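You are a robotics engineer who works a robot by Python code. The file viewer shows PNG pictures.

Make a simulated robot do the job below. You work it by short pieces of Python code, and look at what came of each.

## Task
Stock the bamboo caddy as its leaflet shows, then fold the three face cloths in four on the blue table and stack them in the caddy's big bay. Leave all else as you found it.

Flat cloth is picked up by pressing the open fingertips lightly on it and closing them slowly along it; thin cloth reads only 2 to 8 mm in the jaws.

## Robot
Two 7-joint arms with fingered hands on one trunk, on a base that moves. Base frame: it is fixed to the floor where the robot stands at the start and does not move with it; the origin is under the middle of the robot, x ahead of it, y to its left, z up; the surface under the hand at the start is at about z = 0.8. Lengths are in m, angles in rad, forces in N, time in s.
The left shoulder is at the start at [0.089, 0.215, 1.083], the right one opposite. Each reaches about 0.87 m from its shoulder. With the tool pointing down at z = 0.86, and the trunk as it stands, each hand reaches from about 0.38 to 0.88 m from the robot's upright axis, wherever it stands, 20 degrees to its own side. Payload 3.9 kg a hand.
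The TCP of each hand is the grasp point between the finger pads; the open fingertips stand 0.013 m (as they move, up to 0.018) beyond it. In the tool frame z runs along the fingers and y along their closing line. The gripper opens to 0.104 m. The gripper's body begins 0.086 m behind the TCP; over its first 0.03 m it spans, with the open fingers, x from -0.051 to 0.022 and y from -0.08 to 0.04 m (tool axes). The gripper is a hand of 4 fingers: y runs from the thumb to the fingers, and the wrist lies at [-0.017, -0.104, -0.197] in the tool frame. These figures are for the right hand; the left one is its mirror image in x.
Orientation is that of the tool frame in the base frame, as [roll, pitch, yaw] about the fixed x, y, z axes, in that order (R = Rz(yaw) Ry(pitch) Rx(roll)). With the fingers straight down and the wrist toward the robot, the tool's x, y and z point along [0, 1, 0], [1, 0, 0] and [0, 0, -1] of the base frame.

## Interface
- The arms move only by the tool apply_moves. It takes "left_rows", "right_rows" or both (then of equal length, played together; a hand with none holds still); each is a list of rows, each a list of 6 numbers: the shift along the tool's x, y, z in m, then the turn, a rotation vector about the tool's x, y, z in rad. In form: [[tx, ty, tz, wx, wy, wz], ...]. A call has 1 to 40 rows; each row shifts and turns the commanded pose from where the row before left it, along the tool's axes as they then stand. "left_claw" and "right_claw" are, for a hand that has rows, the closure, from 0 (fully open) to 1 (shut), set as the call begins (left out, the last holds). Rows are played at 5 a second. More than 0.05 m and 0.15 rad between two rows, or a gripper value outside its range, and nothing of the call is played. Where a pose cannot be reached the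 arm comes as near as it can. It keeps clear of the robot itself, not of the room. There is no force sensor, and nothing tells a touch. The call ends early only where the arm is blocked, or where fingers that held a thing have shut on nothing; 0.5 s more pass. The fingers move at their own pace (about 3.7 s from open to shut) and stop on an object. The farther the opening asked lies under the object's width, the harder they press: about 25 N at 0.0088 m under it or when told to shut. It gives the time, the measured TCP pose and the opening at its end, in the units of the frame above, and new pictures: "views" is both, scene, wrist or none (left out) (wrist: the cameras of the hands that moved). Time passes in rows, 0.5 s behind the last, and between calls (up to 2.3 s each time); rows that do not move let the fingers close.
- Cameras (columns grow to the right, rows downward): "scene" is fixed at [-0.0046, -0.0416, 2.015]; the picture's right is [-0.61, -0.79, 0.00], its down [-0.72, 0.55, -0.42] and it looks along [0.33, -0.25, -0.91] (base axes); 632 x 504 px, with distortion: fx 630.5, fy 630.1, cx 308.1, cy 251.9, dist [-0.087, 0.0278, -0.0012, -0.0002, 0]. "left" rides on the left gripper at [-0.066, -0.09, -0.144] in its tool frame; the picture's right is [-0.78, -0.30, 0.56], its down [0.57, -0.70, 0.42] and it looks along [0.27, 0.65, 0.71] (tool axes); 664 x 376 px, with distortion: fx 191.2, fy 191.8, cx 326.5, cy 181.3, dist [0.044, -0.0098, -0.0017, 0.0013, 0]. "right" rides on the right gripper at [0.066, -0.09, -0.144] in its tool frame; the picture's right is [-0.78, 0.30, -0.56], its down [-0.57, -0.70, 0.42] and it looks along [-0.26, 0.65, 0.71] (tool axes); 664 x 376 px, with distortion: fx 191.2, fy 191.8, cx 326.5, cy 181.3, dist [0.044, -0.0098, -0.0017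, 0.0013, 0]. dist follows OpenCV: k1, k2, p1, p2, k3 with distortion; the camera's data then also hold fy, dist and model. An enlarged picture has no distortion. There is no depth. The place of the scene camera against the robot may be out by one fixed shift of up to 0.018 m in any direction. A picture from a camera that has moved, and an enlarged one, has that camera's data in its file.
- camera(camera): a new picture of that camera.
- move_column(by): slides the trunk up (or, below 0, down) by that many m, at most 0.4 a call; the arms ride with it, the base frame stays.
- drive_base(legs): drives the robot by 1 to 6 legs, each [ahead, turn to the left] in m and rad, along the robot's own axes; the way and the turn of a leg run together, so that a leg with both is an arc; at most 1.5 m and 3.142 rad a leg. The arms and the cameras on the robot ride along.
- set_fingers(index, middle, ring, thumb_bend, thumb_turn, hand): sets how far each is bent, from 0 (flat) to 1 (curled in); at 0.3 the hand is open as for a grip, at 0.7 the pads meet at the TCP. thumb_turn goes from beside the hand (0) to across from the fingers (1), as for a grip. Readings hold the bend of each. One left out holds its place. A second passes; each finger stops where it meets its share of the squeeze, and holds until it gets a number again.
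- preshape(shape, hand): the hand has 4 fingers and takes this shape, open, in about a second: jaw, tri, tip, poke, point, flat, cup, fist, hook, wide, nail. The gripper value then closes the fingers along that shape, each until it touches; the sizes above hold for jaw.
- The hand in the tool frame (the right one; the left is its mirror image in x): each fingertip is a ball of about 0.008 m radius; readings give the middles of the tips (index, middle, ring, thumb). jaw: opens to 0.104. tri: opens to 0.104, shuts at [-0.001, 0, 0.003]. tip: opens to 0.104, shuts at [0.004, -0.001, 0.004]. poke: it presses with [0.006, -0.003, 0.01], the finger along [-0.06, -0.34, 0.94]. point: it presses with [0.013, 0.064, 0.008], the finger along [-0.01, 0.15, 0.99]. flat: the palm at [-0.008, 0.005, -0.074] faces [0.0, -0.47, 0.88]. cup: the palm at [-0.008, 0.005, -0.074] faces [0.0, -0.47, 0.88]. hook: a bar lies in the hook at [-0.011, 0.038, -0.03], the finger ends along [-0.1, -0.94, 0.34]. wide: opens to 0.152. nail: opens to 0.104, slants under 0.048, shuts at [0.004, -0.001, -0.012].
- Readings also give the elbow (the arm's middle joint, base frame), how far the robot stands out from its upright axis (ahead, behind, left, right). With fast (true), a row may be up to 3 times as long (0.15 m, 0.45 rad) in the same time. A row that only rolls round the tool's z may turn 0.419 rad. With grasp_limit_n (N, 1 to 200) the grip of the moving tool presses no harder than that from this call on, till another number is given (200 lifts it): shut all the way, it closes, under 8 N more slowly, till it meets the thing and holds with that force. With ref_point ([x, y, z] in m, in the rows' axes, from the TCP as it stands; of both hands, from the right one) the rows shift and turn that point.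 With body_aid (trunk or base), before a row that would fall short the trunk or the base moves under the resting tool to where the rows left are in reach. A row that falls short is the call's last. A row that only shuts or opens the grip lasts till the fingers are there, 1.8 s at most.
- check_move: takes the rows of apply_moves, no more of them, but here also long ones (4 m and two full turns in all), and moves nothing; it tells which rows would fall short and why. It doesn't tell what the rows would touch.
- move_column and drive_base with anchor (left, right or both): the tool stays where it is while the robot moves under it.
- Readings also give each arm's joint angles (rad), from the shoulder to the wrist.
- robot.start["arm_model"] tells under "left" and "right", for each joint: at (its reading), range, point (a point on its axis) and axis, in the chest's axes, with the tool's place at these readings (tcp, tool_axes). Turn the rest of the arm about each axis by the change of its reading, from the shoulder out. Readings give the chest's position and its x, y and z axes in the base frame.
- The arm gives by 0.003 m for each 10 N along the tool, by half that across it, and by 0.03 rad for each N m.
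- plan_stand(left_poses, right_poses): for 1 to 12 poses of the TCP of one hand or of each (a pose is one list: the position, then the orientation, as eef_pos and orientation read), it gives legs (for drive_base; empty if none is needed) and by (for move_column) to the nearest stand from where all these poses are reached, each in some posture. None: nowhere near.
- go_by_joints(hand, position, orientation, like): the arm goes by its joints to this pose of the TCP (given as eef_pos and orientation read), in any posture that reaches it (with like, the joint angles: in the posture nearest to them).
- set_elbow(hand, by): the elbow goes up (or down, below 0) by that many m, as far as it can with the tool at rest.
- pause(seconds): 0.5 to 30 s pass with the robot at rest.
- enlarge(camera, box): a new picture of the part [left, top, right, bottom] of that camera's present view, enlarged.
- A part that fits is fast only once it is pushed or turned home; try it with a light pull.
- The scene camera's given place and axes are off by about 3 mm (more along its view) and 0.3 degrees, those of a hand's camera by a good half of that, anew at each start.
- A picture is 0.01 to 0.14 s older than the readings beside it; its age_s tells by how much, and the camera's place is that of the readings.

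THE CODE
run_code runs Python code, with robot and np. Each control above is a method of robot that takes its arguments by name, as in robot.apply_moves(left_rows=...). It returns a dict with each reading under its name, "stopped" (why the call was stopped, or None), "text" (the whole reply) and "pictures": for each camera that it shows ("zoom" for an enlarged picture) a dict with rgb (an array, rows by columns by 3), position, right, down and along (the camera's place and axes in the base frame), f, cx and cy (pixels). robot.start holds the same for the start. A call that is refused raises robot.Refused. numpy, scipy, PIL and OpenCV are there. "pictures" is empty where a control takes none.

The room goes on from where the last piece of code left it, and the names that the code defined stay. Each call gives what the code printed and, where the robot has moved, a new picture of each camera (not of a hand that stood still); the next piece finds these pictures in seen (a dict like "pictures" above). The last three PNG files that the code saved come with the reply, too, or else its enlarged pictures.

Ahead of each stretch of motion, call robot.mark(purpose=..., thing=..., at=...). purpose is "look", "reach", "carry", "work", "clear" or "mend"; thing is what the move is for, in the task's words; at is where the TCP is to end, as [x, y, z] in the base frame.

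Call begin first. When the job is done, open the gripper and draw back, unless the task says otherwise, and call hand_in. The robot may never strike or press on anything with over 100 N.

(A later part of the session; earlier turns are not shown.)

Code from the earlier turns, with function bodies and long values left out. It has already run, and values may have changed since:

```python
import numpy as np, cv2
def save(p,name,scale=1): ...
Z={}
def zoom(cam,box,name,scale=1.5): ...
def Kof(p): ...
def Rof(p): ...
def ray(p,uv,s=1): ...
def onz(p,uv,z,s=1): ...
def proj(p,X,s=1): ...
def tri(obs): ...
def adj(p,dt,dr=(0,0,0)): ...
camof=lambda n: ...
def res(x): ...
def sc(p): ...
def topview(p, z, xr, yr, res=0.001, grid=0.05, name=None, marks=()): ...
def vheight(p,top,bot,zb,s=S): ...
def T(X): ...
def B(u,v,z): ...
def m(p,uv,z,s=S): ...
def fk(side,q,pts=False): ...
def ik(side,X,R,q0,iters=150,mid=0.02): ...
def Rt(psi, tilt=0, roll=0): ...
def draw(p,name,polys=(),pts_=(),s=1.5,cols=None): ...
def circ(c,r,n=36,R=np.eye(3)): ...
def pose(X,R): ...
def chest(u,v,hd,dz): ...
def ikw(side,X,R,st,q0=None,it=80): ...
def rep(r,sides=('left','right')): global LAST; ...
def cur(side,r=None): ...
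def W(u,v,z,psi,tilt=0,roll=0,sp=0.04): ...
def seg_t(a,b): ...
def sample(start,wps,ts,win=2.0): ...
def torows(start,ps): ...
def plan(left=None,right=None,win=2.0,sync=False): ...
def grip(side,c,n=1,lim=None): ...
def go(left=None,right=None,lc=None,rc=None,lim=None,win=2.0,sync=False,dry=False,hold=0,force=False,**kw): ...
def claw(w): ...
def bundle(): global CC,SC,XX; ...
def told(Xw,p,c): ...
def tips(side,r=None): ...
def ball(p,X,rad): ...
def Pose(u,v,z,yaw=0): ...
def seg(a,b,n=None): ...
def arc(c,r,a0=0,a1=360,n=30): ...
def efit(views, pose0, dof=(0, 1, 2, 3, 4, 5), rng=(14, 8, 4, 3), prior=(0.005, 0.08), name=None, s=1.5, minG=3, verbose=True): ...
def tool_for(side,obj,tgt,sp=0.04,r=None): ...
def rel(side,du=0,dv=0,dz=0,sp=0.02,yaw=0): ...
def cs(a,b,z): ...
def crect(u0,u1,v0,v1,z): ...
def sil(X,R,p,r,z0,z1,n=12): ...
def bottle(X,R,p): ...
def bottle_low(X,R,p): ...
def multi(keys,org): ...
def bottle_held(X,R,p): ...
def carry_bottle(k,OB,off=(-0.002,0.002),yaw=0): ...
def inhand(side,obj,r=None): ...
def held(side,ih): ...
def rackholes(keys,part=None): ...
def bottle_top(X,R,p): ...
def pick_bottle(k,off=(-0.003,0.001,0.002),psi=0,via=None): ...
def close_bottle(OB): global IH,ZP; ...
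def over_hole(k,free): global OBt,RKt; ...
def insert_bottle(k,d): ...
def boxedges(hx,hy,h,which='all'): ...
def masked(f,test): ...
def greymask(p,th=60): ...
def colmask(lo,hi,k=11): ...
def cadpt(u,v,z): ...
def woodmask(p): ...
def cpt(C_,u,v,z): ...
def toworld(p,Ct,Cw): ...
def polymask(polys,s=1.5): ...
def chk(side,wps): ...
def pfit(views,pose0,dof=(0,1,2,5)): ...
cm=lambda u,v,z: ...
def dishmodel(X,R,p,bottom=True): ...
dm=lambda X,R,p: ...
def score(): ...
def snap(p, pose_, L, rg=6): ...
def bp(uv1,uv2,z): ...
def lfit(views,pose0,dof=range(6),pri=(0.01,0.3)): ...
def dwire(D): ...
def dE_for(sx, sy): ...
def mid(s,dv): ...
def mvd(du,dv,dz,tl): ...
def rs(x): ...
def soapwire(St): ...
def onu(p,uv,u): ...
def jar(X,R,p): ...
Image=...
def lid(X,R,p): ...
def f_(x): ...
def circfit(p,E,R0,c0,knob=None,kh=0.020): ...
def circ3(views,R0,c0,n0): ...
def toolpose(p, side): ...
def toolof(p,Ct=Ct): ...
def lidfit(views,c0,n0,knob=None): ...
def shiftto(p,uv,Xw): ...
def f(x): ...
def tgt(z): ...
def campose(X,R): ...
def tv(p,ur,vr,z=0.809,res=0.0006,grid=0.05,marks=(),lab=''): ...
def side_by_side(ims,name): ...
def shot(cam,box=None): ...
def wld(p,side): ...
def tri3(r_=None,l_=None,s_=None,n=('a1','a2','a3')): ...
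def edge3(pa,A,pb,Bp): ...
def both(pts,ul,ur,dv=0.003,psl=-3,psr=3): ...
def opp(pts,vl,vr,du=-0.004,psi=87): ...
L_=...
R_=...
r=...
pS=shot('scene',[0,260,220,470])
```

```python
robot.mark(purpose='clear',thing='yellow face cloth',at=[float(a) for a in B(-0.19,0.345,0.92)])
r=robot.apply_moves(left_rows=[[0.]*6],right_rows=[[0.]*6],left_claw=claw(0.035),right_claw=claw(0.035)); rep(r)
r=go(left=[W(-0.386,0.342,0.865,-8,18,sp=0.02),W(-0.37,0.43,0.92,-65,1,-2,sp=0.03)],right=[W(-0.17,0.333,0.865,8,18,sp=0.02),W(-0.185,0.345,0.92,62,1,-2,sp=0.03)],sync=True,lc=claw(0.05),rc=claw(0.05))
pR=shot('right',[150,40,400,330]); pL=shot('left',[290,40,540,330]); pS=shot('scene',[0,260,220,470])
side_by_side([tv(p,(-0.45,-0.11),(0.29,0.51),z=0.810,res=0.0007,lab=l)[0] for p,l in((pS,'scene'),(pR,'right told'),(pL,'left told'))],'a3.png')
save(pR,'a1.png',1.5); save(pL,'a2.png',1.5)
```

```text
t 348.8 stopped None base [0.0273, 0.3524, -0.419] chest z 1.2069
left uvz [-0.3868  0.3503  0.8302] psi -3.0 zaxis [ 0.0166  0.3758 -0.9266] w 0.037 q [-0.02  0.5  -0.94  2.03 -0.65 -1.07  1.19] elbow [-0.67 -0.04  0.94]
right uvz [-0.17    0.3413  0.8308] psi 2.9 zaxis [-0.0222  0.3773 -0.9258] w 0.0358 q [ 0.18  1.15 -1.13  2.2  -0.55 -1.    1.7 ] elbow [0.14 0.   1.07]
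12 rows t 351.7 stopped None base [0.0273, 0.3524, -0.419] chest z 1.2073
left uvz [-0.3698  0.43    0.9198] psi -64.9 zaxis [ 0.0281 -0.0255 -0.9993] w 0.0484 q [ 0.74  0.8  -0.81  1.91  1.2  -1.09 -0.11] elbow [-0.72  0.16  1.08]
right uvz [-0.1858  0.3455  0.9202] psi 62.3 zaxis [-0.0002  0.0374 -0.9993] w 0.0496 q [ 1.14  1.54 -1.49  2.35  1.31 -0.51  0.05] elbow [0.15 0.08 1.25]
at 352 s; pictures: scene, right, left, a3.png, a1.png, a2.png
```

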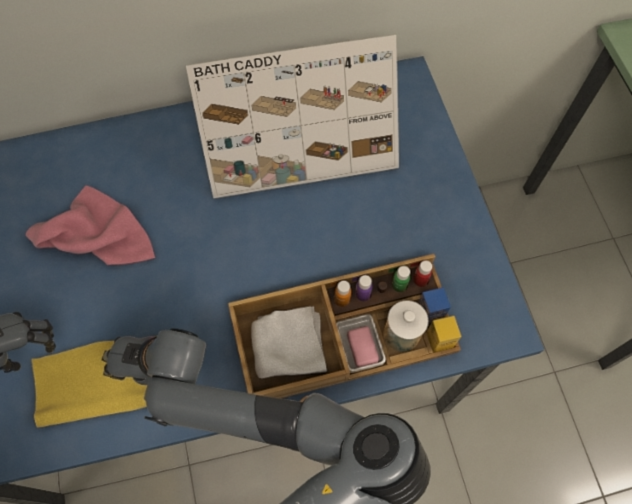

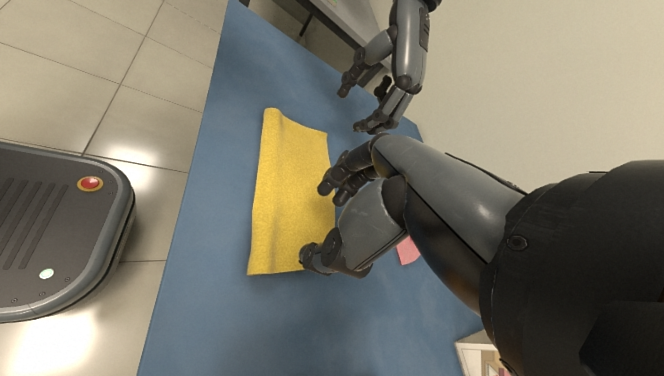

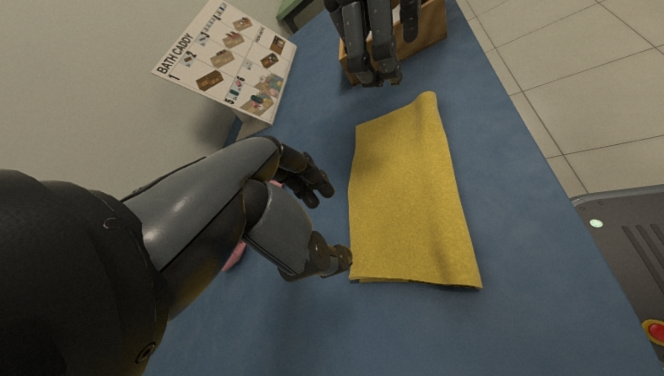

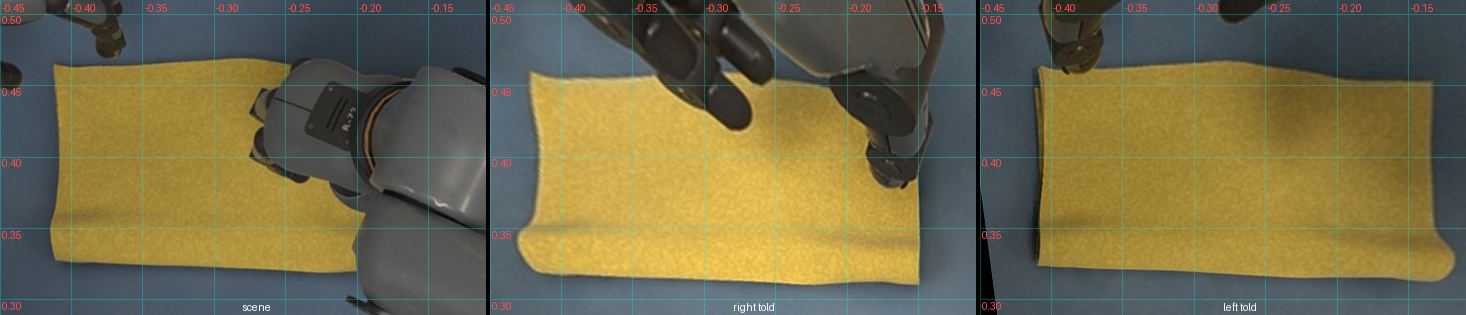

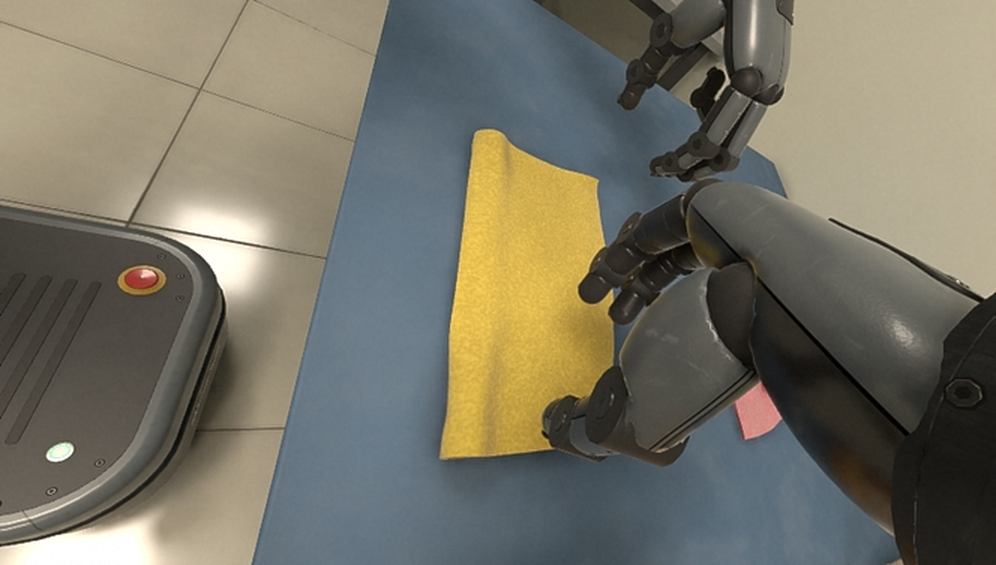

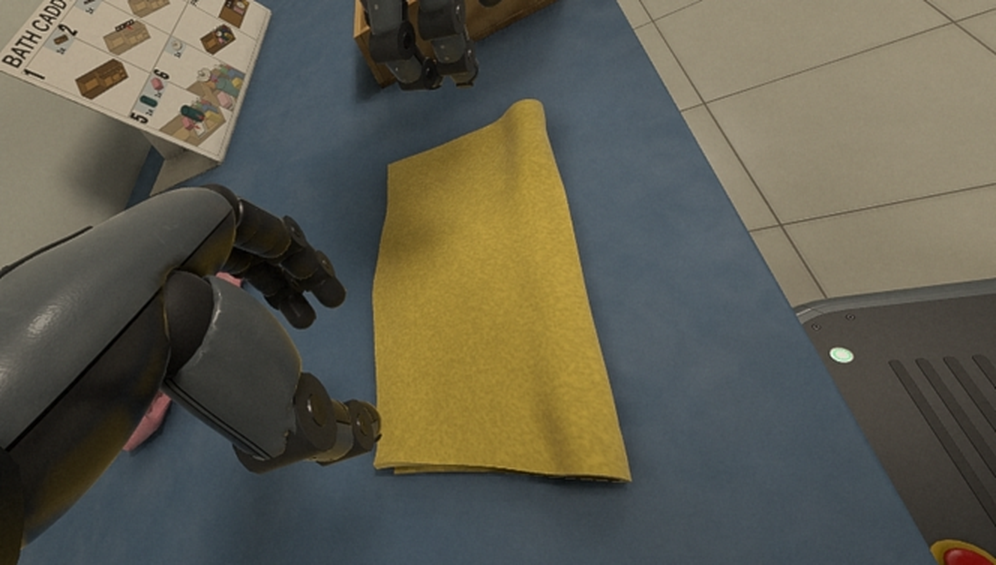

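```python
robot.mark(purpose='reach',thing='yellow face cloth',at=[float(a) for a in B(-0.284,0.328,0.817)])
L_=[W(-0.30,0.434,0.885,-87,1,-4,sp=0.03),W(-0.2735,0.428,0.85,-92,1,-4,sp=0.025),W(-0.2735,0.427,0.832,-92,1,-4,sp=0.016),W(-0.2735,0.427,0.817,-92,1,-4,sp=0.007)]
R_=[W(-0.255,0.326,0.885,83,1,-4,sp=0.03),W(-0.284,0.327,0.85,88,1,-4,sp=0.025),W(-0.284,0.328,0.832,88,1,-4,sp=0.016),W(-0.284,0.328,0.8165,88,1,-4,sp=0.007)]
r=go(left=L_,right=R_,sync=True)
print(r['left_fingertips'],r['right_fingertips'])
zoom('right',[230,130,440,376],'a1'); zoom('left',[270,120,520,330],'a2'); zoom('scene',[10,300,190,450],'a3')
```

```text
10 rows t 354.1 stopped None base [0.0273, 0.3524, -0.419] chest z 1.2071
left uvz [-0.273   0.4272  0.8192] psi -92.1 zaxis [ 0.02   -0.0677 -0.9975] w 0.049 q [ 0.88  0.41 -0.96  1.37  1.44 -1.1  -0.75] elbow [-0.61  0.2   1.05]
right uvz [-0.2836  0.3287  0.8172] psi 87.9 zaxis [-0.0128  0.0755 -0.9971] w 0.0496 q [ 1.1   1.09 -1.6   2.1   1.33 -0.48 -0.35] elbow [0.09 0.17 1.17]
[[-0.0098, 0.0322, 0.0039], [0.0118, 0.0325, 0.0026], [0.0301, -0.0068, -0.0545], [0.0003, -0.0333, 0.0025]] [[0.01, 0.0327, 0.004], [-0.0107, 0.0331, 0.0039], [-0.0297, -0.0075, -0.0544], [-0.0003, -0.034, 0.0036]]
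at 354 s; pictures: scene, right, left, a1.png, a2.png, a3.png
```

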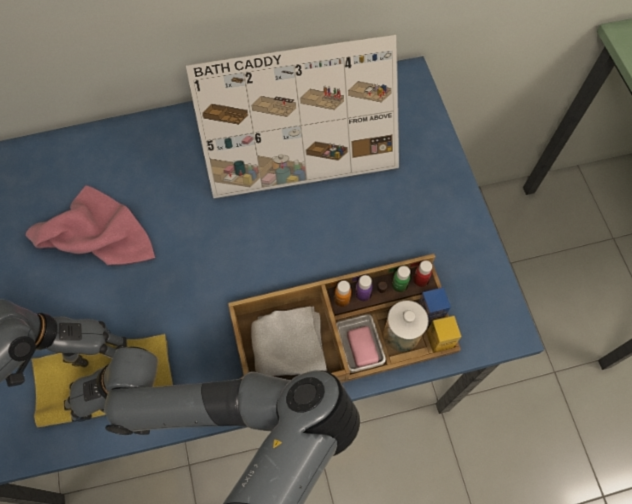

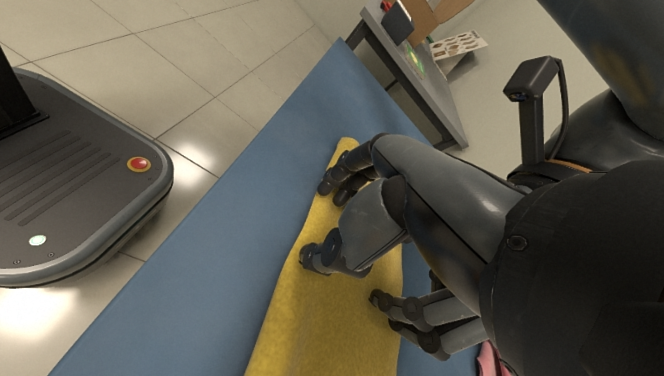

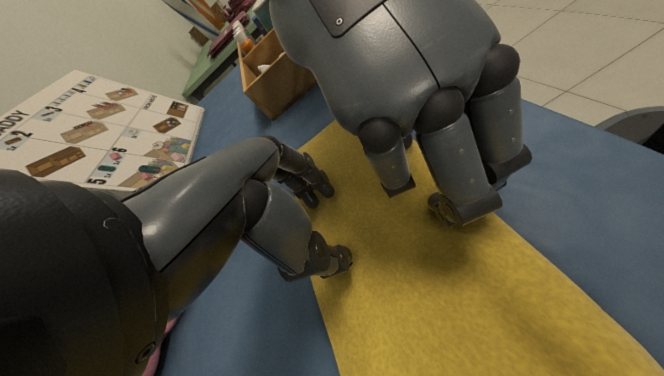

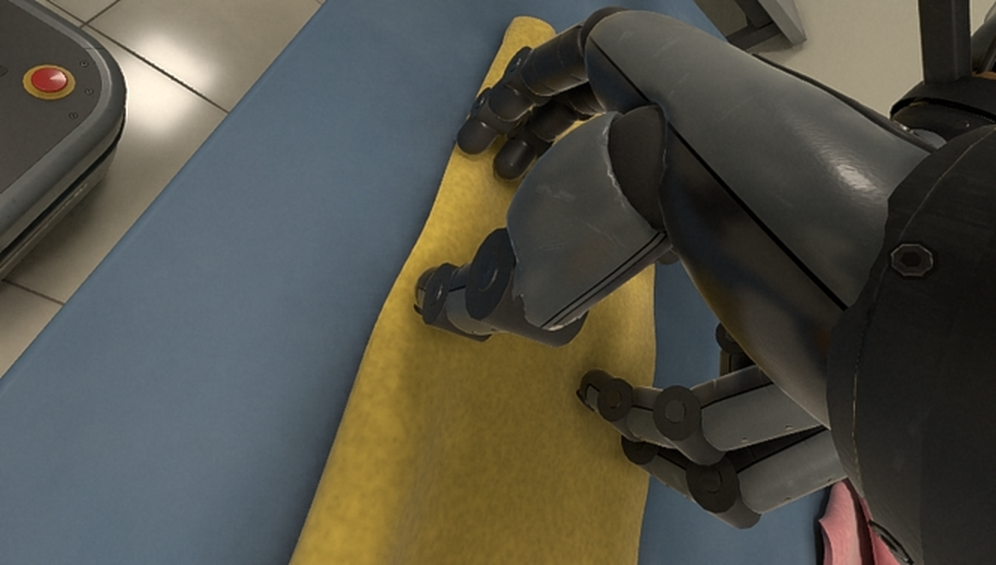

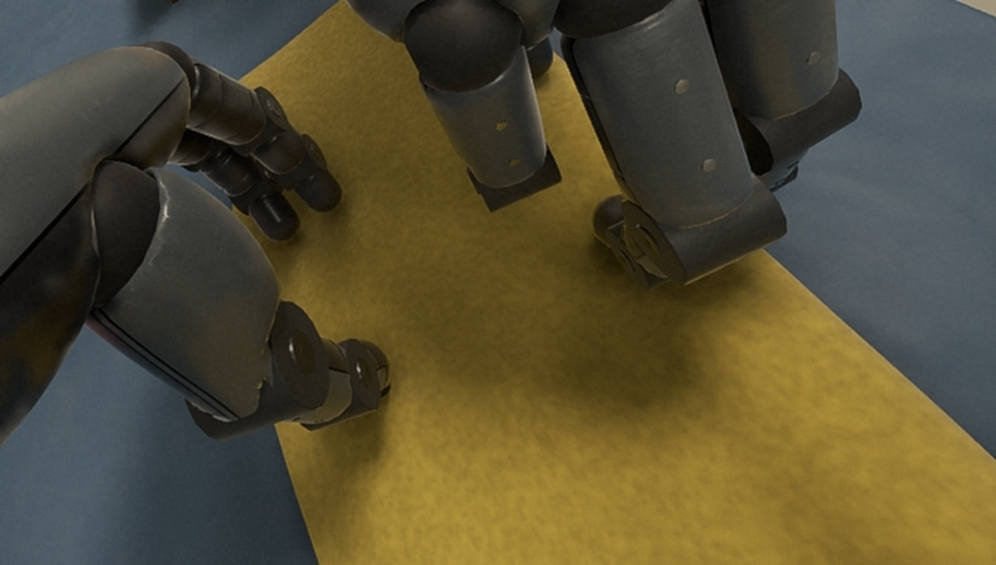

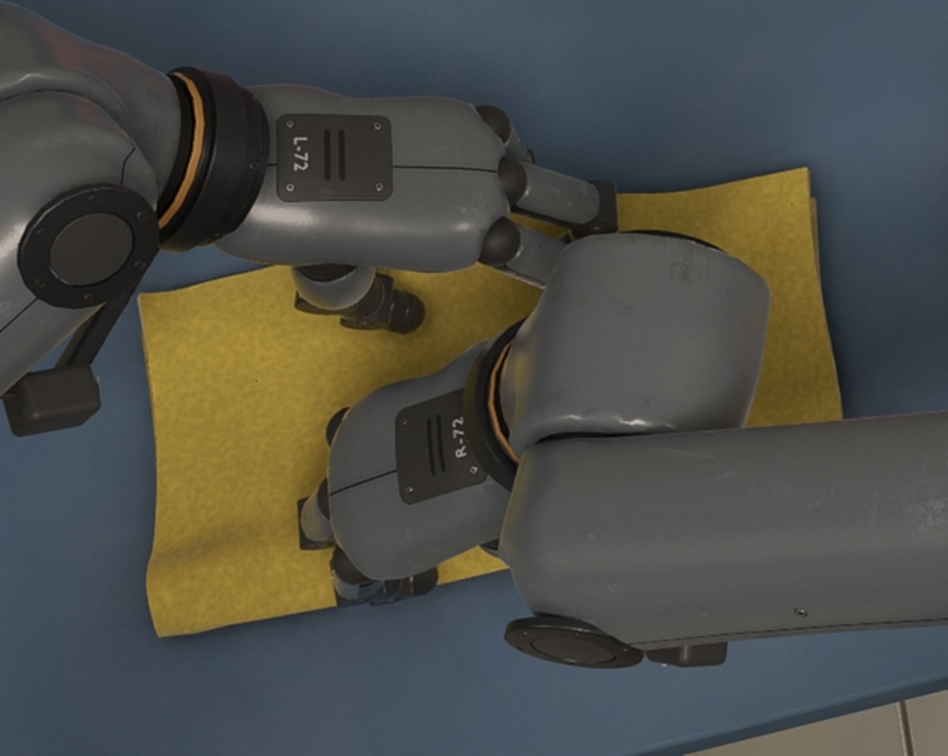

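```python
p=shot('scene'); save(p,'s.png',1.5)
print(cur('left'),cur('right'))
```

```text
(array([0.5012, 0.0765, 0.8192]), array([[ 0.8962, -0.438 , -0.0701],
       [-0.4385, -0.8987,  0.0091],
       [-0.0669,  0.0225, -0.9975]])) (array([0.4154, 0.1261, 0.8172]), array([[-0.8959,  0.438 ,  0.0742],
       [ 0.4379,  0.8988, -0.0189],
       [-0.0749,  0.0155, -0.9971]]))
at 354 s; pictures: s.png
```

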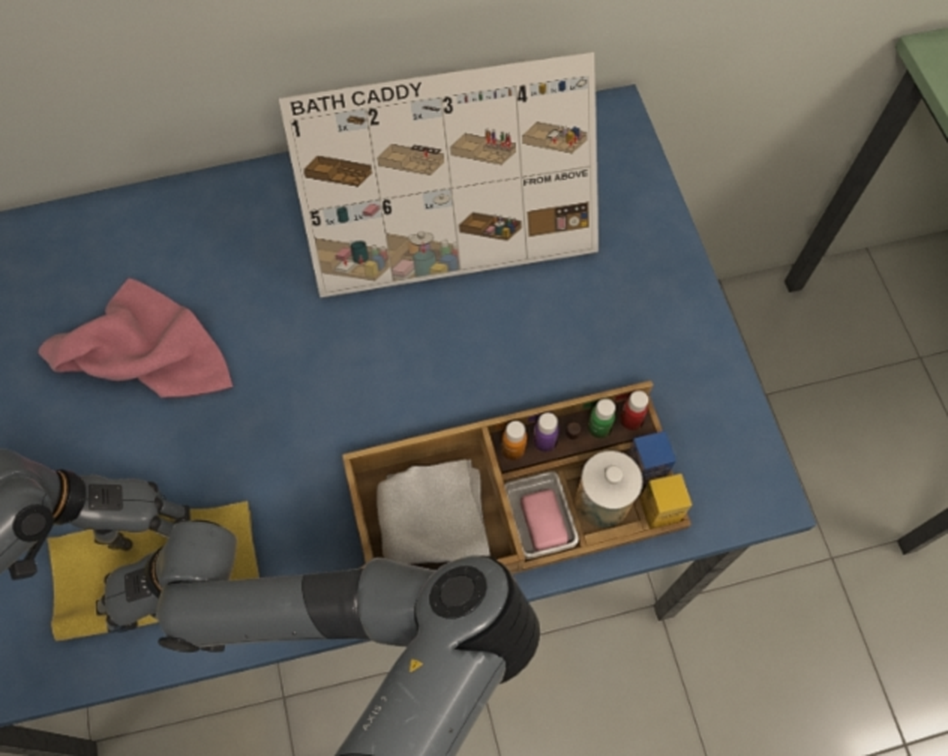

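```python
robot.mark(purpose="work",thing="yellow face cloth (second fold)",at=list(B(-0.20,0.38,0.943)))
r=robot.apply_moves(left_rows=[[0.]*6]*10,right_rows=[[0.]*6]*10,left_claw=1.0,right_claw=1.0); rep(r)
print(r['left_fingertips'],r['right_fingertips'])
r=go(**opp([(-0.268,0.86,5,0.018),(-0.245,0.91,25,0.022),(-0.20,0.943,45,0.022)],vl=0.427,vr=0.3287,du=-0.0106,psi=88))
print(r['left_fingertips'],r['right_fingertips'])
p=shot('scene',[0,250,250,450]); save(p,'s.png',1.5)
```

```text
t 358.6 stopped None base [0.0273, 0.3524, -0.419] chest z 1.207
left uvz [-0.2729  0.426   0.8199] psi -92.1 zaxis [ 0.018  -0.0677 -0.9975] w 0.0 q [ 0.88  0.41 -0.96  1.38  1.44 -1.11 -0.74] elbow [-0.61  0.2   1.05]
right uvz [-0.2843  0.3288  0.8179] psi 87.9 zaxis [-0.0147  0.0775 -0.9969] w 0.0 q [ 1.1   1.09 -1.6   2.1   1.33 -0.48 -0.35] elbow [0.09 0.17 1.17]
[[-0.0068, 0.0036, 0.0041], [0.0109, 0.0022, 0.0043], [0.0298, -0.0038, -0.0644], [-0.0003, -0.016, 0.0026]] [[0.0075, 0.0021, 0.004], [-0.0109, 0.0051, 0.0041], [-0.0302, -0.0057, -0.064], [-0.0024, -0.0134, 0.0029]]
10 rows t 361.1 stopped None base [0.0273, 0.3524, -0.419] chest z 1.2089
left uvz [-0.1999  0.4286  0.9405] psi -91.5 zaxis [ 0.7002 -0.0972 -0.7073] w 0.0 q [ 0.71  0.3  -0.56  1.36  1.91 -1.04 -1.18] elbow [-0.6   0.17  1.01]
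right uvz [-0.2098  0.3296  0.9417] psi 88.4 zaxis [ 0.7059  0.0449 -0.7069] w 0.0 q [ 1.55  0.98 -1.62  2.16  1.48 -1.36 -0.09] elbow [0.04 0.21 1.27]
[[-0.0071, 0.0054, 0.0046], [0.0109, 0.002, 0.0047], [0.03, -0.0039, -0.0654], [0.0002, -0.0137, 0.0036]] [[0.0071, 0.0015, 0.0033], [-0.0118, 0.0026, 0.0035], [-0.0302, -0.0057, -0.064], [-0.0021, -0.0152, 0.0033]]
at 361 s; pictures: scene, right, left, s.png
```

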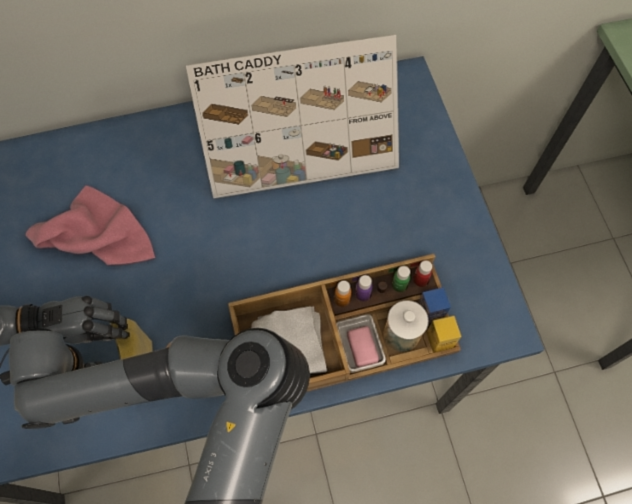

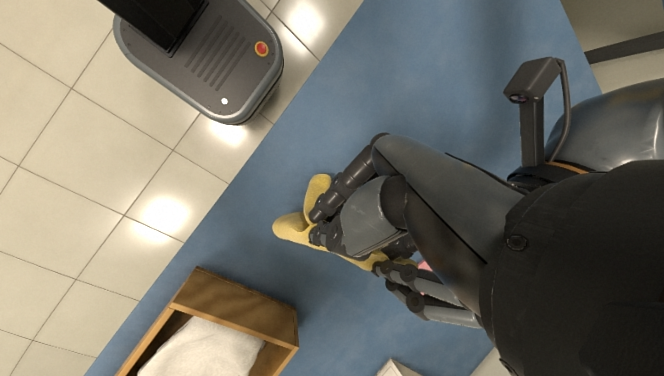

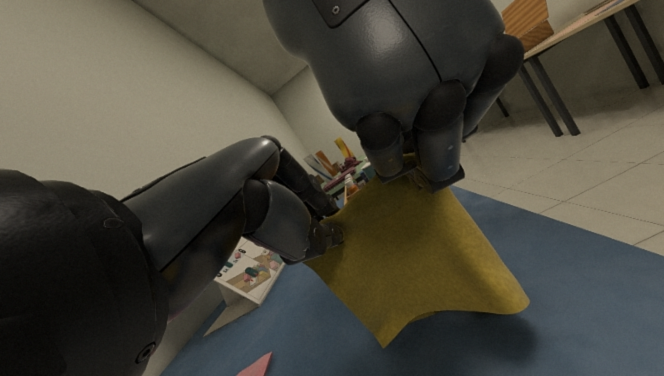

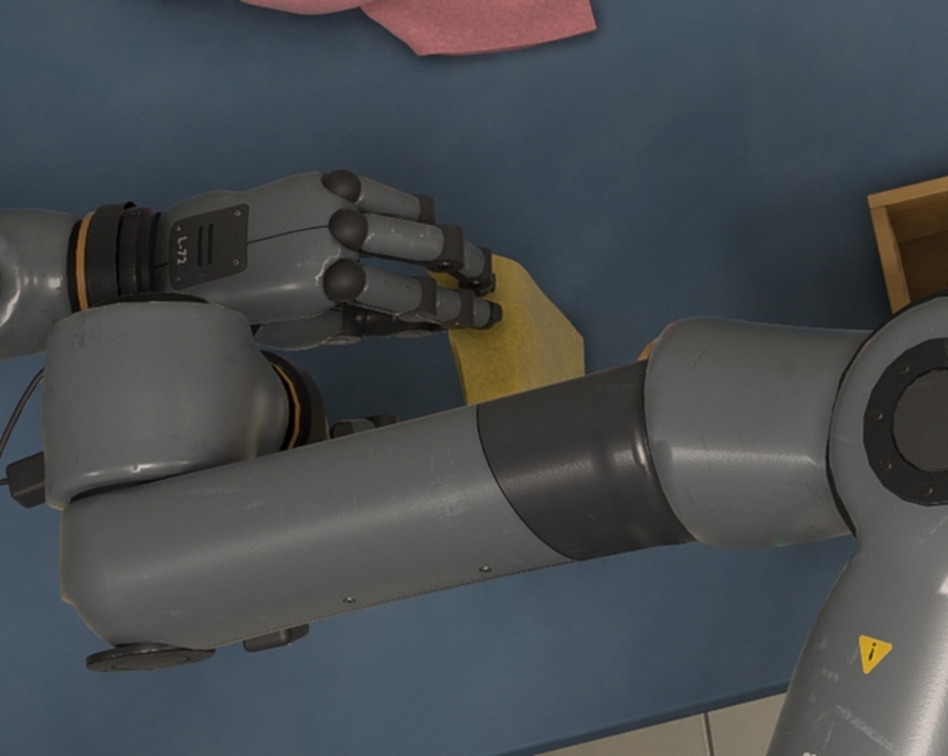

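```python
a=shot('left',[280,130,560,370]); save(a,'a.png',1.5)
b=shot('right',[250,150,450,300]); save(b,'b.png',1.5)
print(T(np.array(a['position'])),T(np.array(b['position'])))
```

```text
[-0.369   0.3776  0.9834] [-0.2463  0.2553  1.1046]
at 363 s; pictures: a.png, b.png
```

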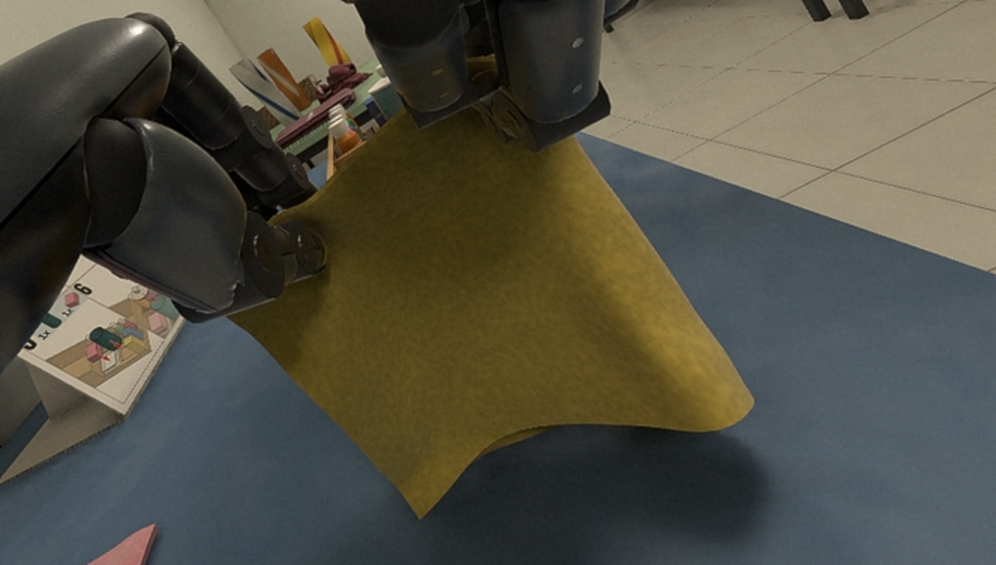

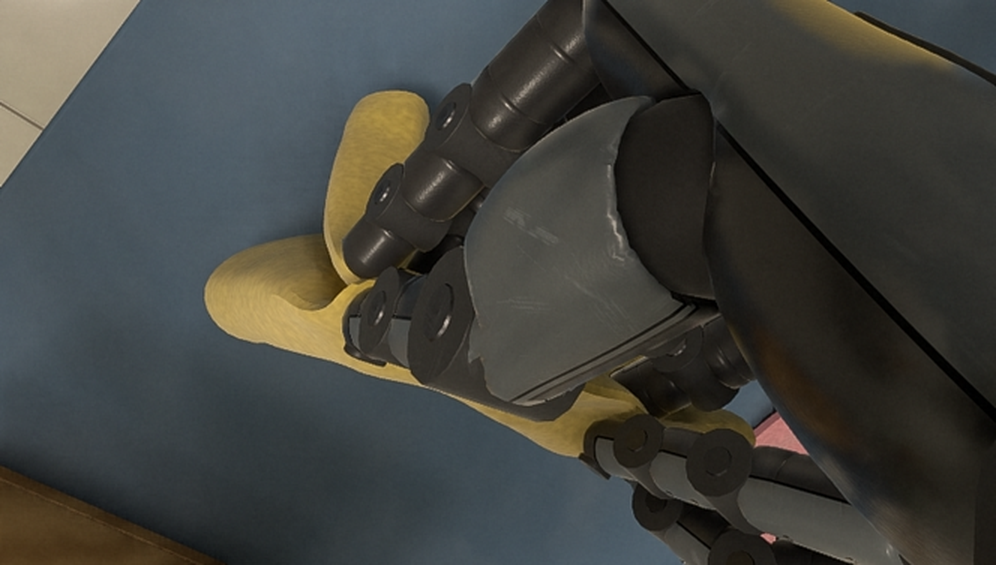

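```python
aw=wld(a,'left'); bw=wld(b,'right')
X,e=tri([(aw,(752,412),1.5),(bw,(392,93),1.5)]); print(T(X),e)
for z in (0.81,0.82,0.83,0.84): print(z,m(aw,(419,517),z,1.5),m(aw,(752,412),z,1.5),m(bw,(392,93),z,1.5),m(bw,(207,290),z,1.5),m(bw,(752,425),z,1.5))
```

```text
[-0.2332  0.336   0.8302] [0.0021, 0.0021]
0.81 [-0.2037  0.4528  0.81  ] [-0.2171  0.3289  0.81  ] [-0.2313  0.3435  0.81  ] [-0.1174  0.3326  0.81  ] [-0.2073  0.6155  0.81  ]
0.82 [-0.2133  0.4484  0.82  ] [-0.2259  0.3316  0.82  ] [-0.2317  0.3407  0.82  ] [-0.1216  0.3302  0.82  ] [-0.2084  0.6035  0.82  ]
0.83 [-0.2228  0.4441  0.83  ] [-0.2346  0.3344  0.83  ] [-0.232   0.3379  0.83  ] [-0.1258  0.3277  0.83  ] [-0.2096  0.5916  0.83  ]
0.84 [-0.2323  0.4397  0.84  ] [-0.2434  0.3371  0.84  ] [-0.2324  0.3352  0.84  ] [-0.1299  0.3253  0.84  ] [-0.2107  0.5796  0.84  ]
at 363 s; pictures: none, as the robot has not moved
```

```python
k=opp([(-0.222,0.923,50,0.02),(-0.262,0.914,50,0.02),(-0.297,0.90,47,0.02),(-0.337,0.872,40,0.02),(-0.373,0.837,25,0.016)],vl=0.427,vr=0.3287,du=-0.0106,psi=88)
go(**k,dry=True)
robot.mark(purpose="work",thing="yellow face cloth (second fold)",at=list(B(-0.378,0.38,0.837)))
r=go(**k)
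a=shot('left',[230,100,560,370]); save(a,'a.png',1.5)
b=shot('right',[200,130,480,340]); save(b,'b.png',1.5)
p=shot('scene',[0,250,250,450]); save(p,'s.png',1.5)
```

```text
13 rows; CHECK: every row is in reach
left fingertips at the last pose, as now bent (base frame): [[0.533, 0.165, 0.834], [0.55, 0.159, 0.832], [0.586, 0.18, 0.891], [0.547, 0.178, 0.827]]
right fingertips at the last pose, as now bent (base frame): [[0.45, 0.22, 0.832], [0.467, 0.214, 0.832], [0.489, 0.227, 0.897], [0.451, 0.203, 0.839]]
13 rows t 365.7 stopped None base [0.0273, 0.3524, -0.419] chest z 1.2068
left uvz [-0.3737  0.427   0.8362] psi -92.1 zaxis [ 0.4219 -0.084  -0.9028] w 0.0 q [ 0.6   0.57 -0.57  1.4   1.81 -1.22 -1.22] elbow [-0.68  0.14  1.02]
right uvz [-0.3837  0.3288  0.8361] psi 87.6 zaxis [ 0.4307  0.0519 -0.901 ] w 0.0 q [ 1.36  0.57 -1.62  1.85  1.25 -1.03  0.07] elbow [-0.05  0.25  1.18]
at 366 s; pictures: scene, right, left, a.png, b.png, s.png
```

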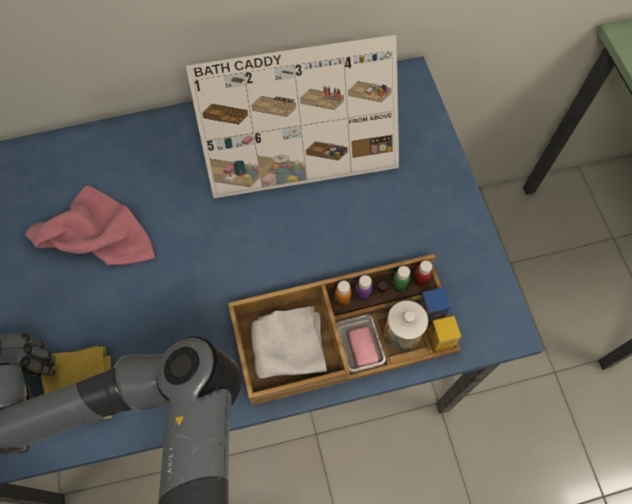

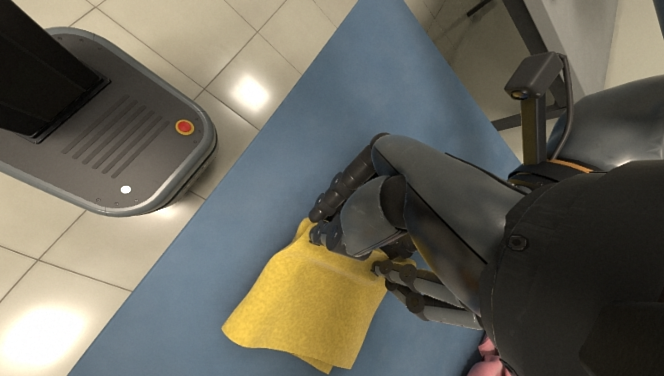

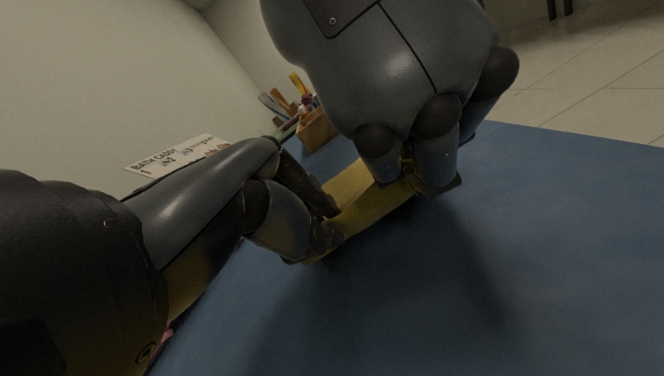

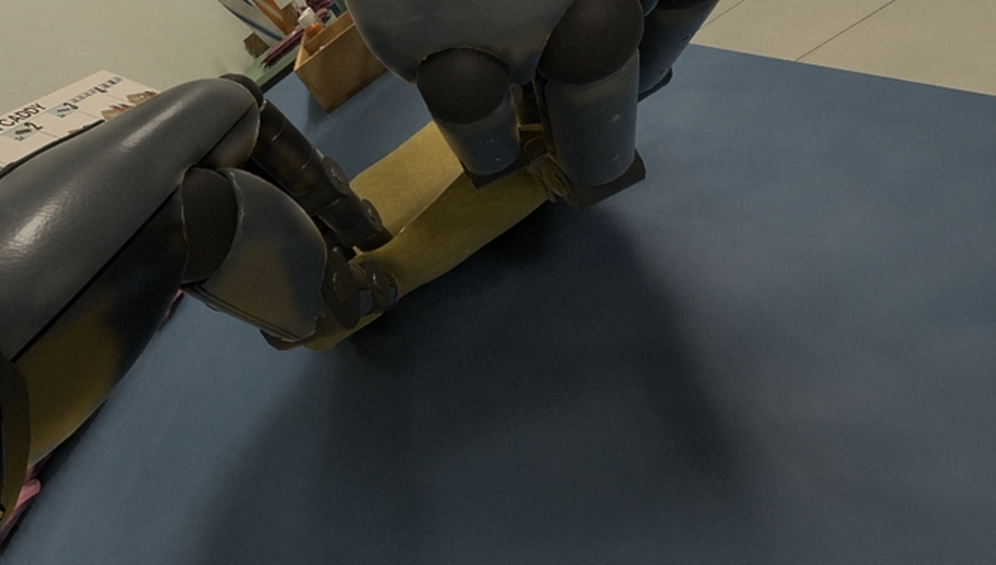

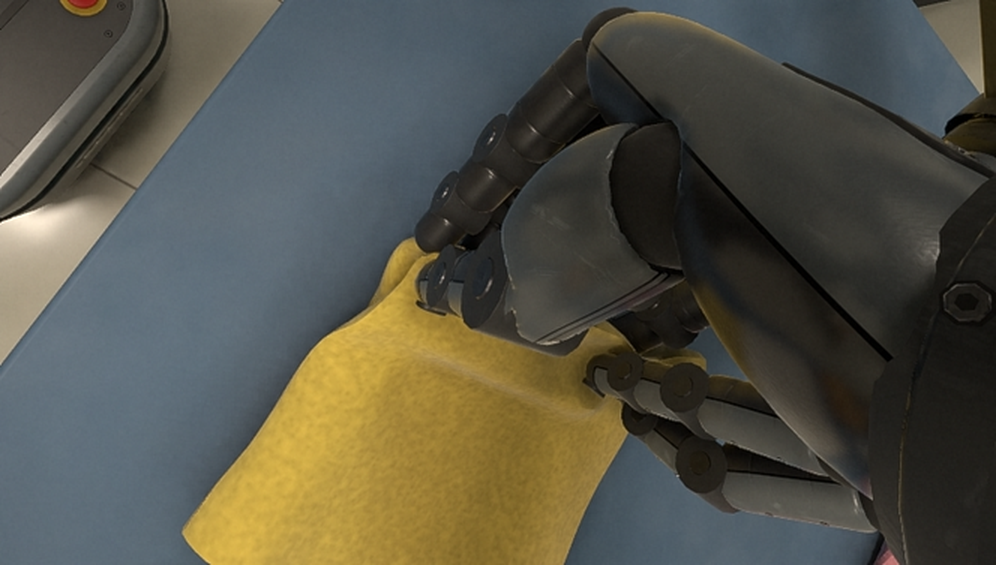

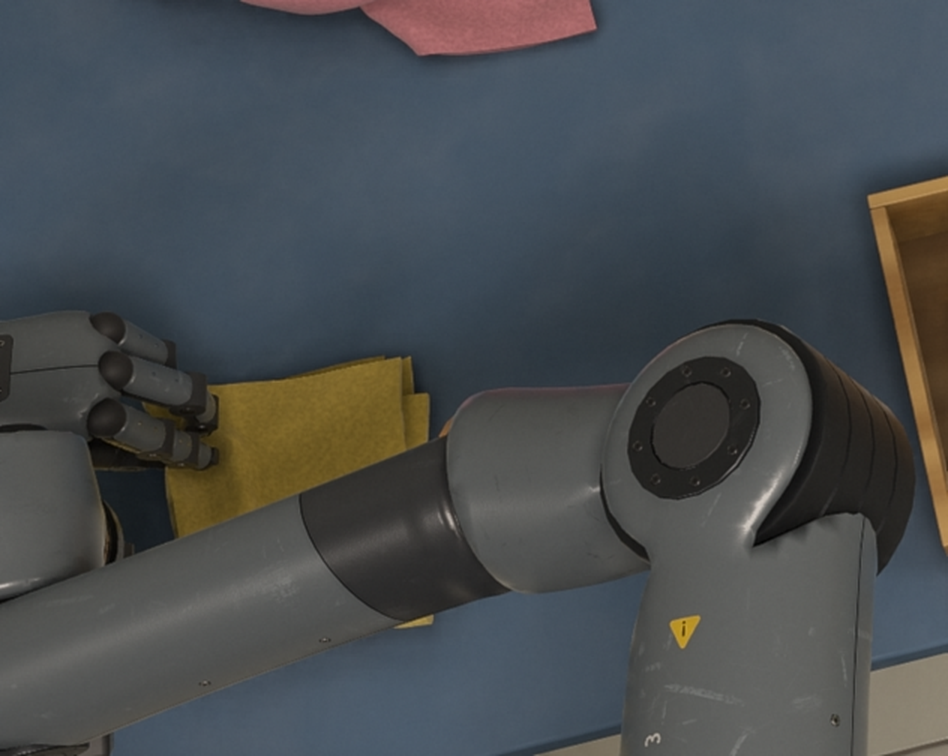

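```python
pp=shot('scene',[10,165,180,301]); 
I=tv(pp,(-0.45,-0.08),(0.58,0.92),z=0.812,res=0.0004)[0]; I.save('pk.png'); save(pp,'pk2.png',1.5)
```

```text
at 366 s; pictures: pk.png, pk2.png
```

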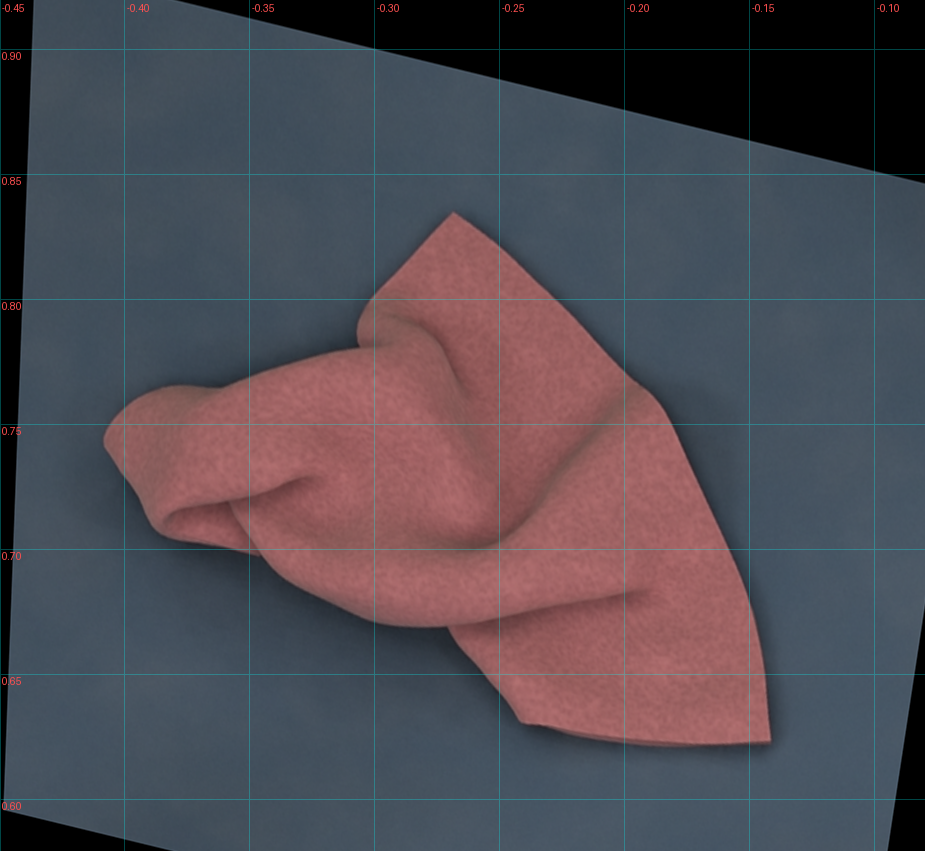

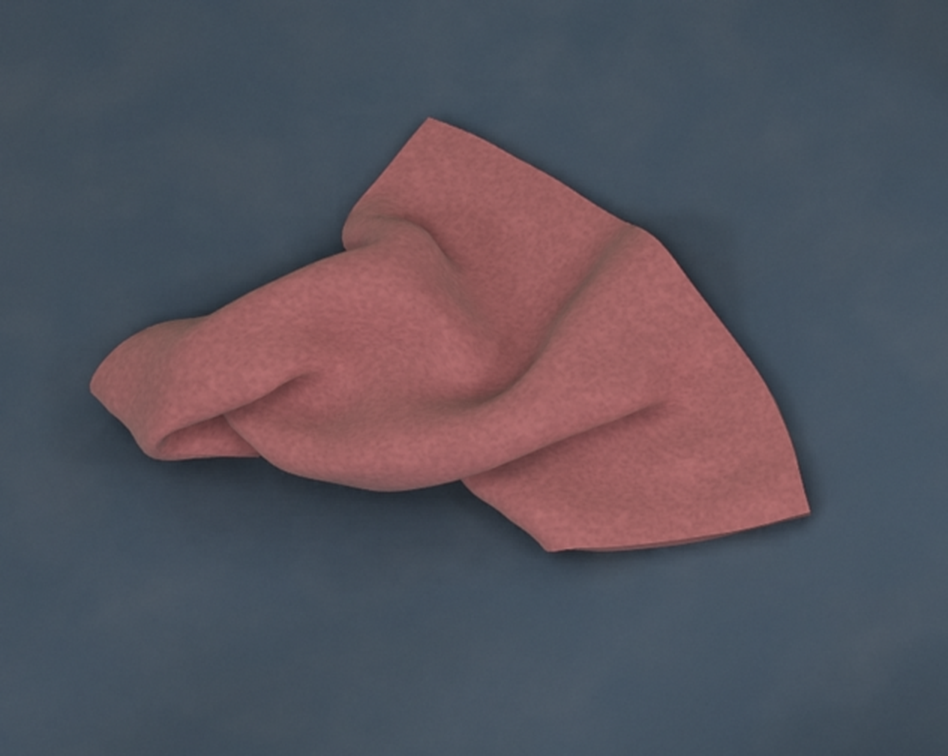

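```python
q=shot('scene',[92,232,164,290]); 
im=q['rgb'].astype(float); im=np.clip((im-30)*1.7,0,255).astype(np.uint8); Image.fromarray(im).resize((im.shape[1]*3//2,im.shape[0]*3//2),Image.LANCZOS).save('q.png')
q2=shot('right',[440,316,540,376]); save(q2,'q2.png',1.2)
```

```text
at 366 s; pictures: q.png, q2.png
```

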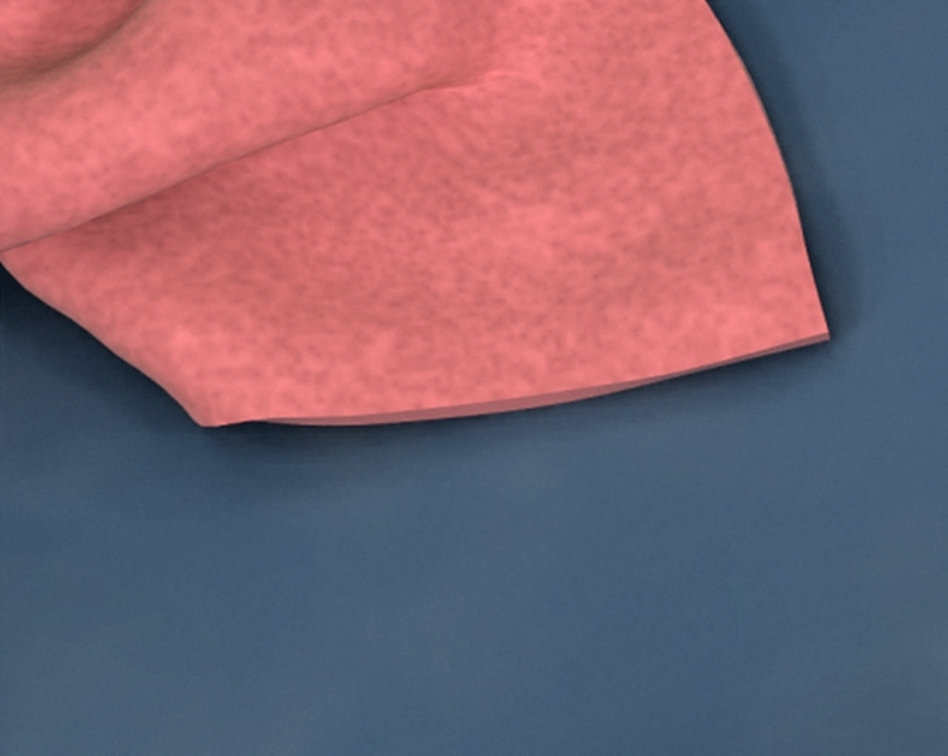

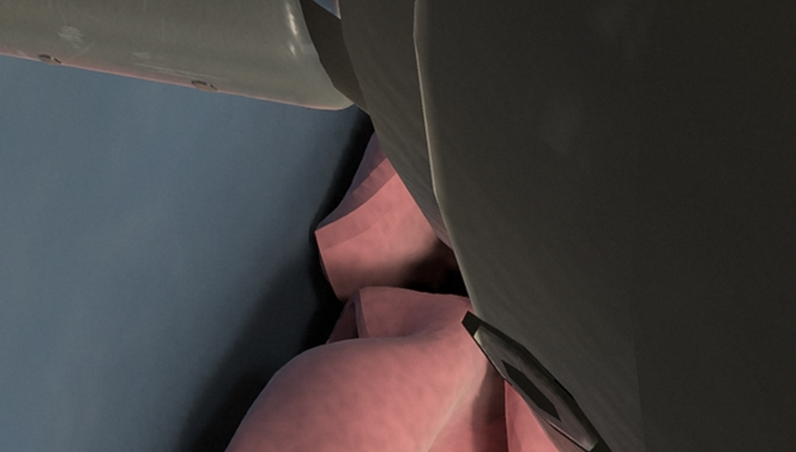

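```python
robot.mark(purpose="clear",thing="yellow face cloth",at=list(B(-0.36,0.38,0.91)))
r=robot.apply_moves(left_rows=[[0.]*6]*5,right_rows=[[0.]*6]*5,left_claw=claw(0.04),right_claw=claw(0.04)); rep(r)
k=dict(left=[W(-0.388,0.430,0.869,-92,25,-4,sp=0.014),W(-0.42,0.48,0.94,-75,15,-2,sp=0.035),W(-0.41,0.58,0.95,-45,1,0,sp=0.04)],
       right=[W(-0.398,0.327,0.869,88,-25,-4,sp=0.014),W(-0.39,0.335,0.915,88,-16,-2,sp=0.03),W(-0.36,0.38,0.91,89,-7,0,sp=0.03)],sync=True)
r=go(**k)
b=shot('right',[170,130,450,340]); save(b,'b.png',1.5)
p=shot('scene',[0,280,180,424]); save(p,'s.png',1.5)
```

```text
t 367.7 stopped None base [0.0273, 0.3524, -0.419] chest z 1.2068
left uvz [-0.3737  0.4271  0.8359] psi -92.1 zaxis [ 0.4219 -0.084  -0.9028] w 0.0392 q [ 0.6   0.57 -0.57  1.4   1.81 -1.22 -1.23] elbow [-0.68  0.14  1.02]
right uvz [-0.3837  0.329   0.8358] psi 87.6 zaxis [ 0.4299  0.0506 -0.9015] w 0.041 q [ 1.36  0.57 -1.62  1.85  1.25 -1.03  0.07] elbow [-0.05  0.25  1.18]
12 rows t 370.6 stopped None base [0.0273, 0.3524, -0.419] chest z 1.206
left uvz [-0.4094  0.5801  0.951 ] psi -45.1 zaxis [ 0.011   0.011  -0.9999] w 0.0392 q [ 0.98  0.63 -0.78  1.4   1.12 -1.08 -0.03] elbow [-0.67  0.21  1.1 ]
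right uvz [-0.3601  0.38    0.9101] psi 89.4 zaxis [ 0.1232 -0.0043 -0.9924] w 0.041 q [ 1.29  0.83 -1.38  1.88  1.59 -0.89 -0.31] elbow [0.02 0.23 1.19]
at 371 s; pictures: scene, right, left, b.png, s.png
```

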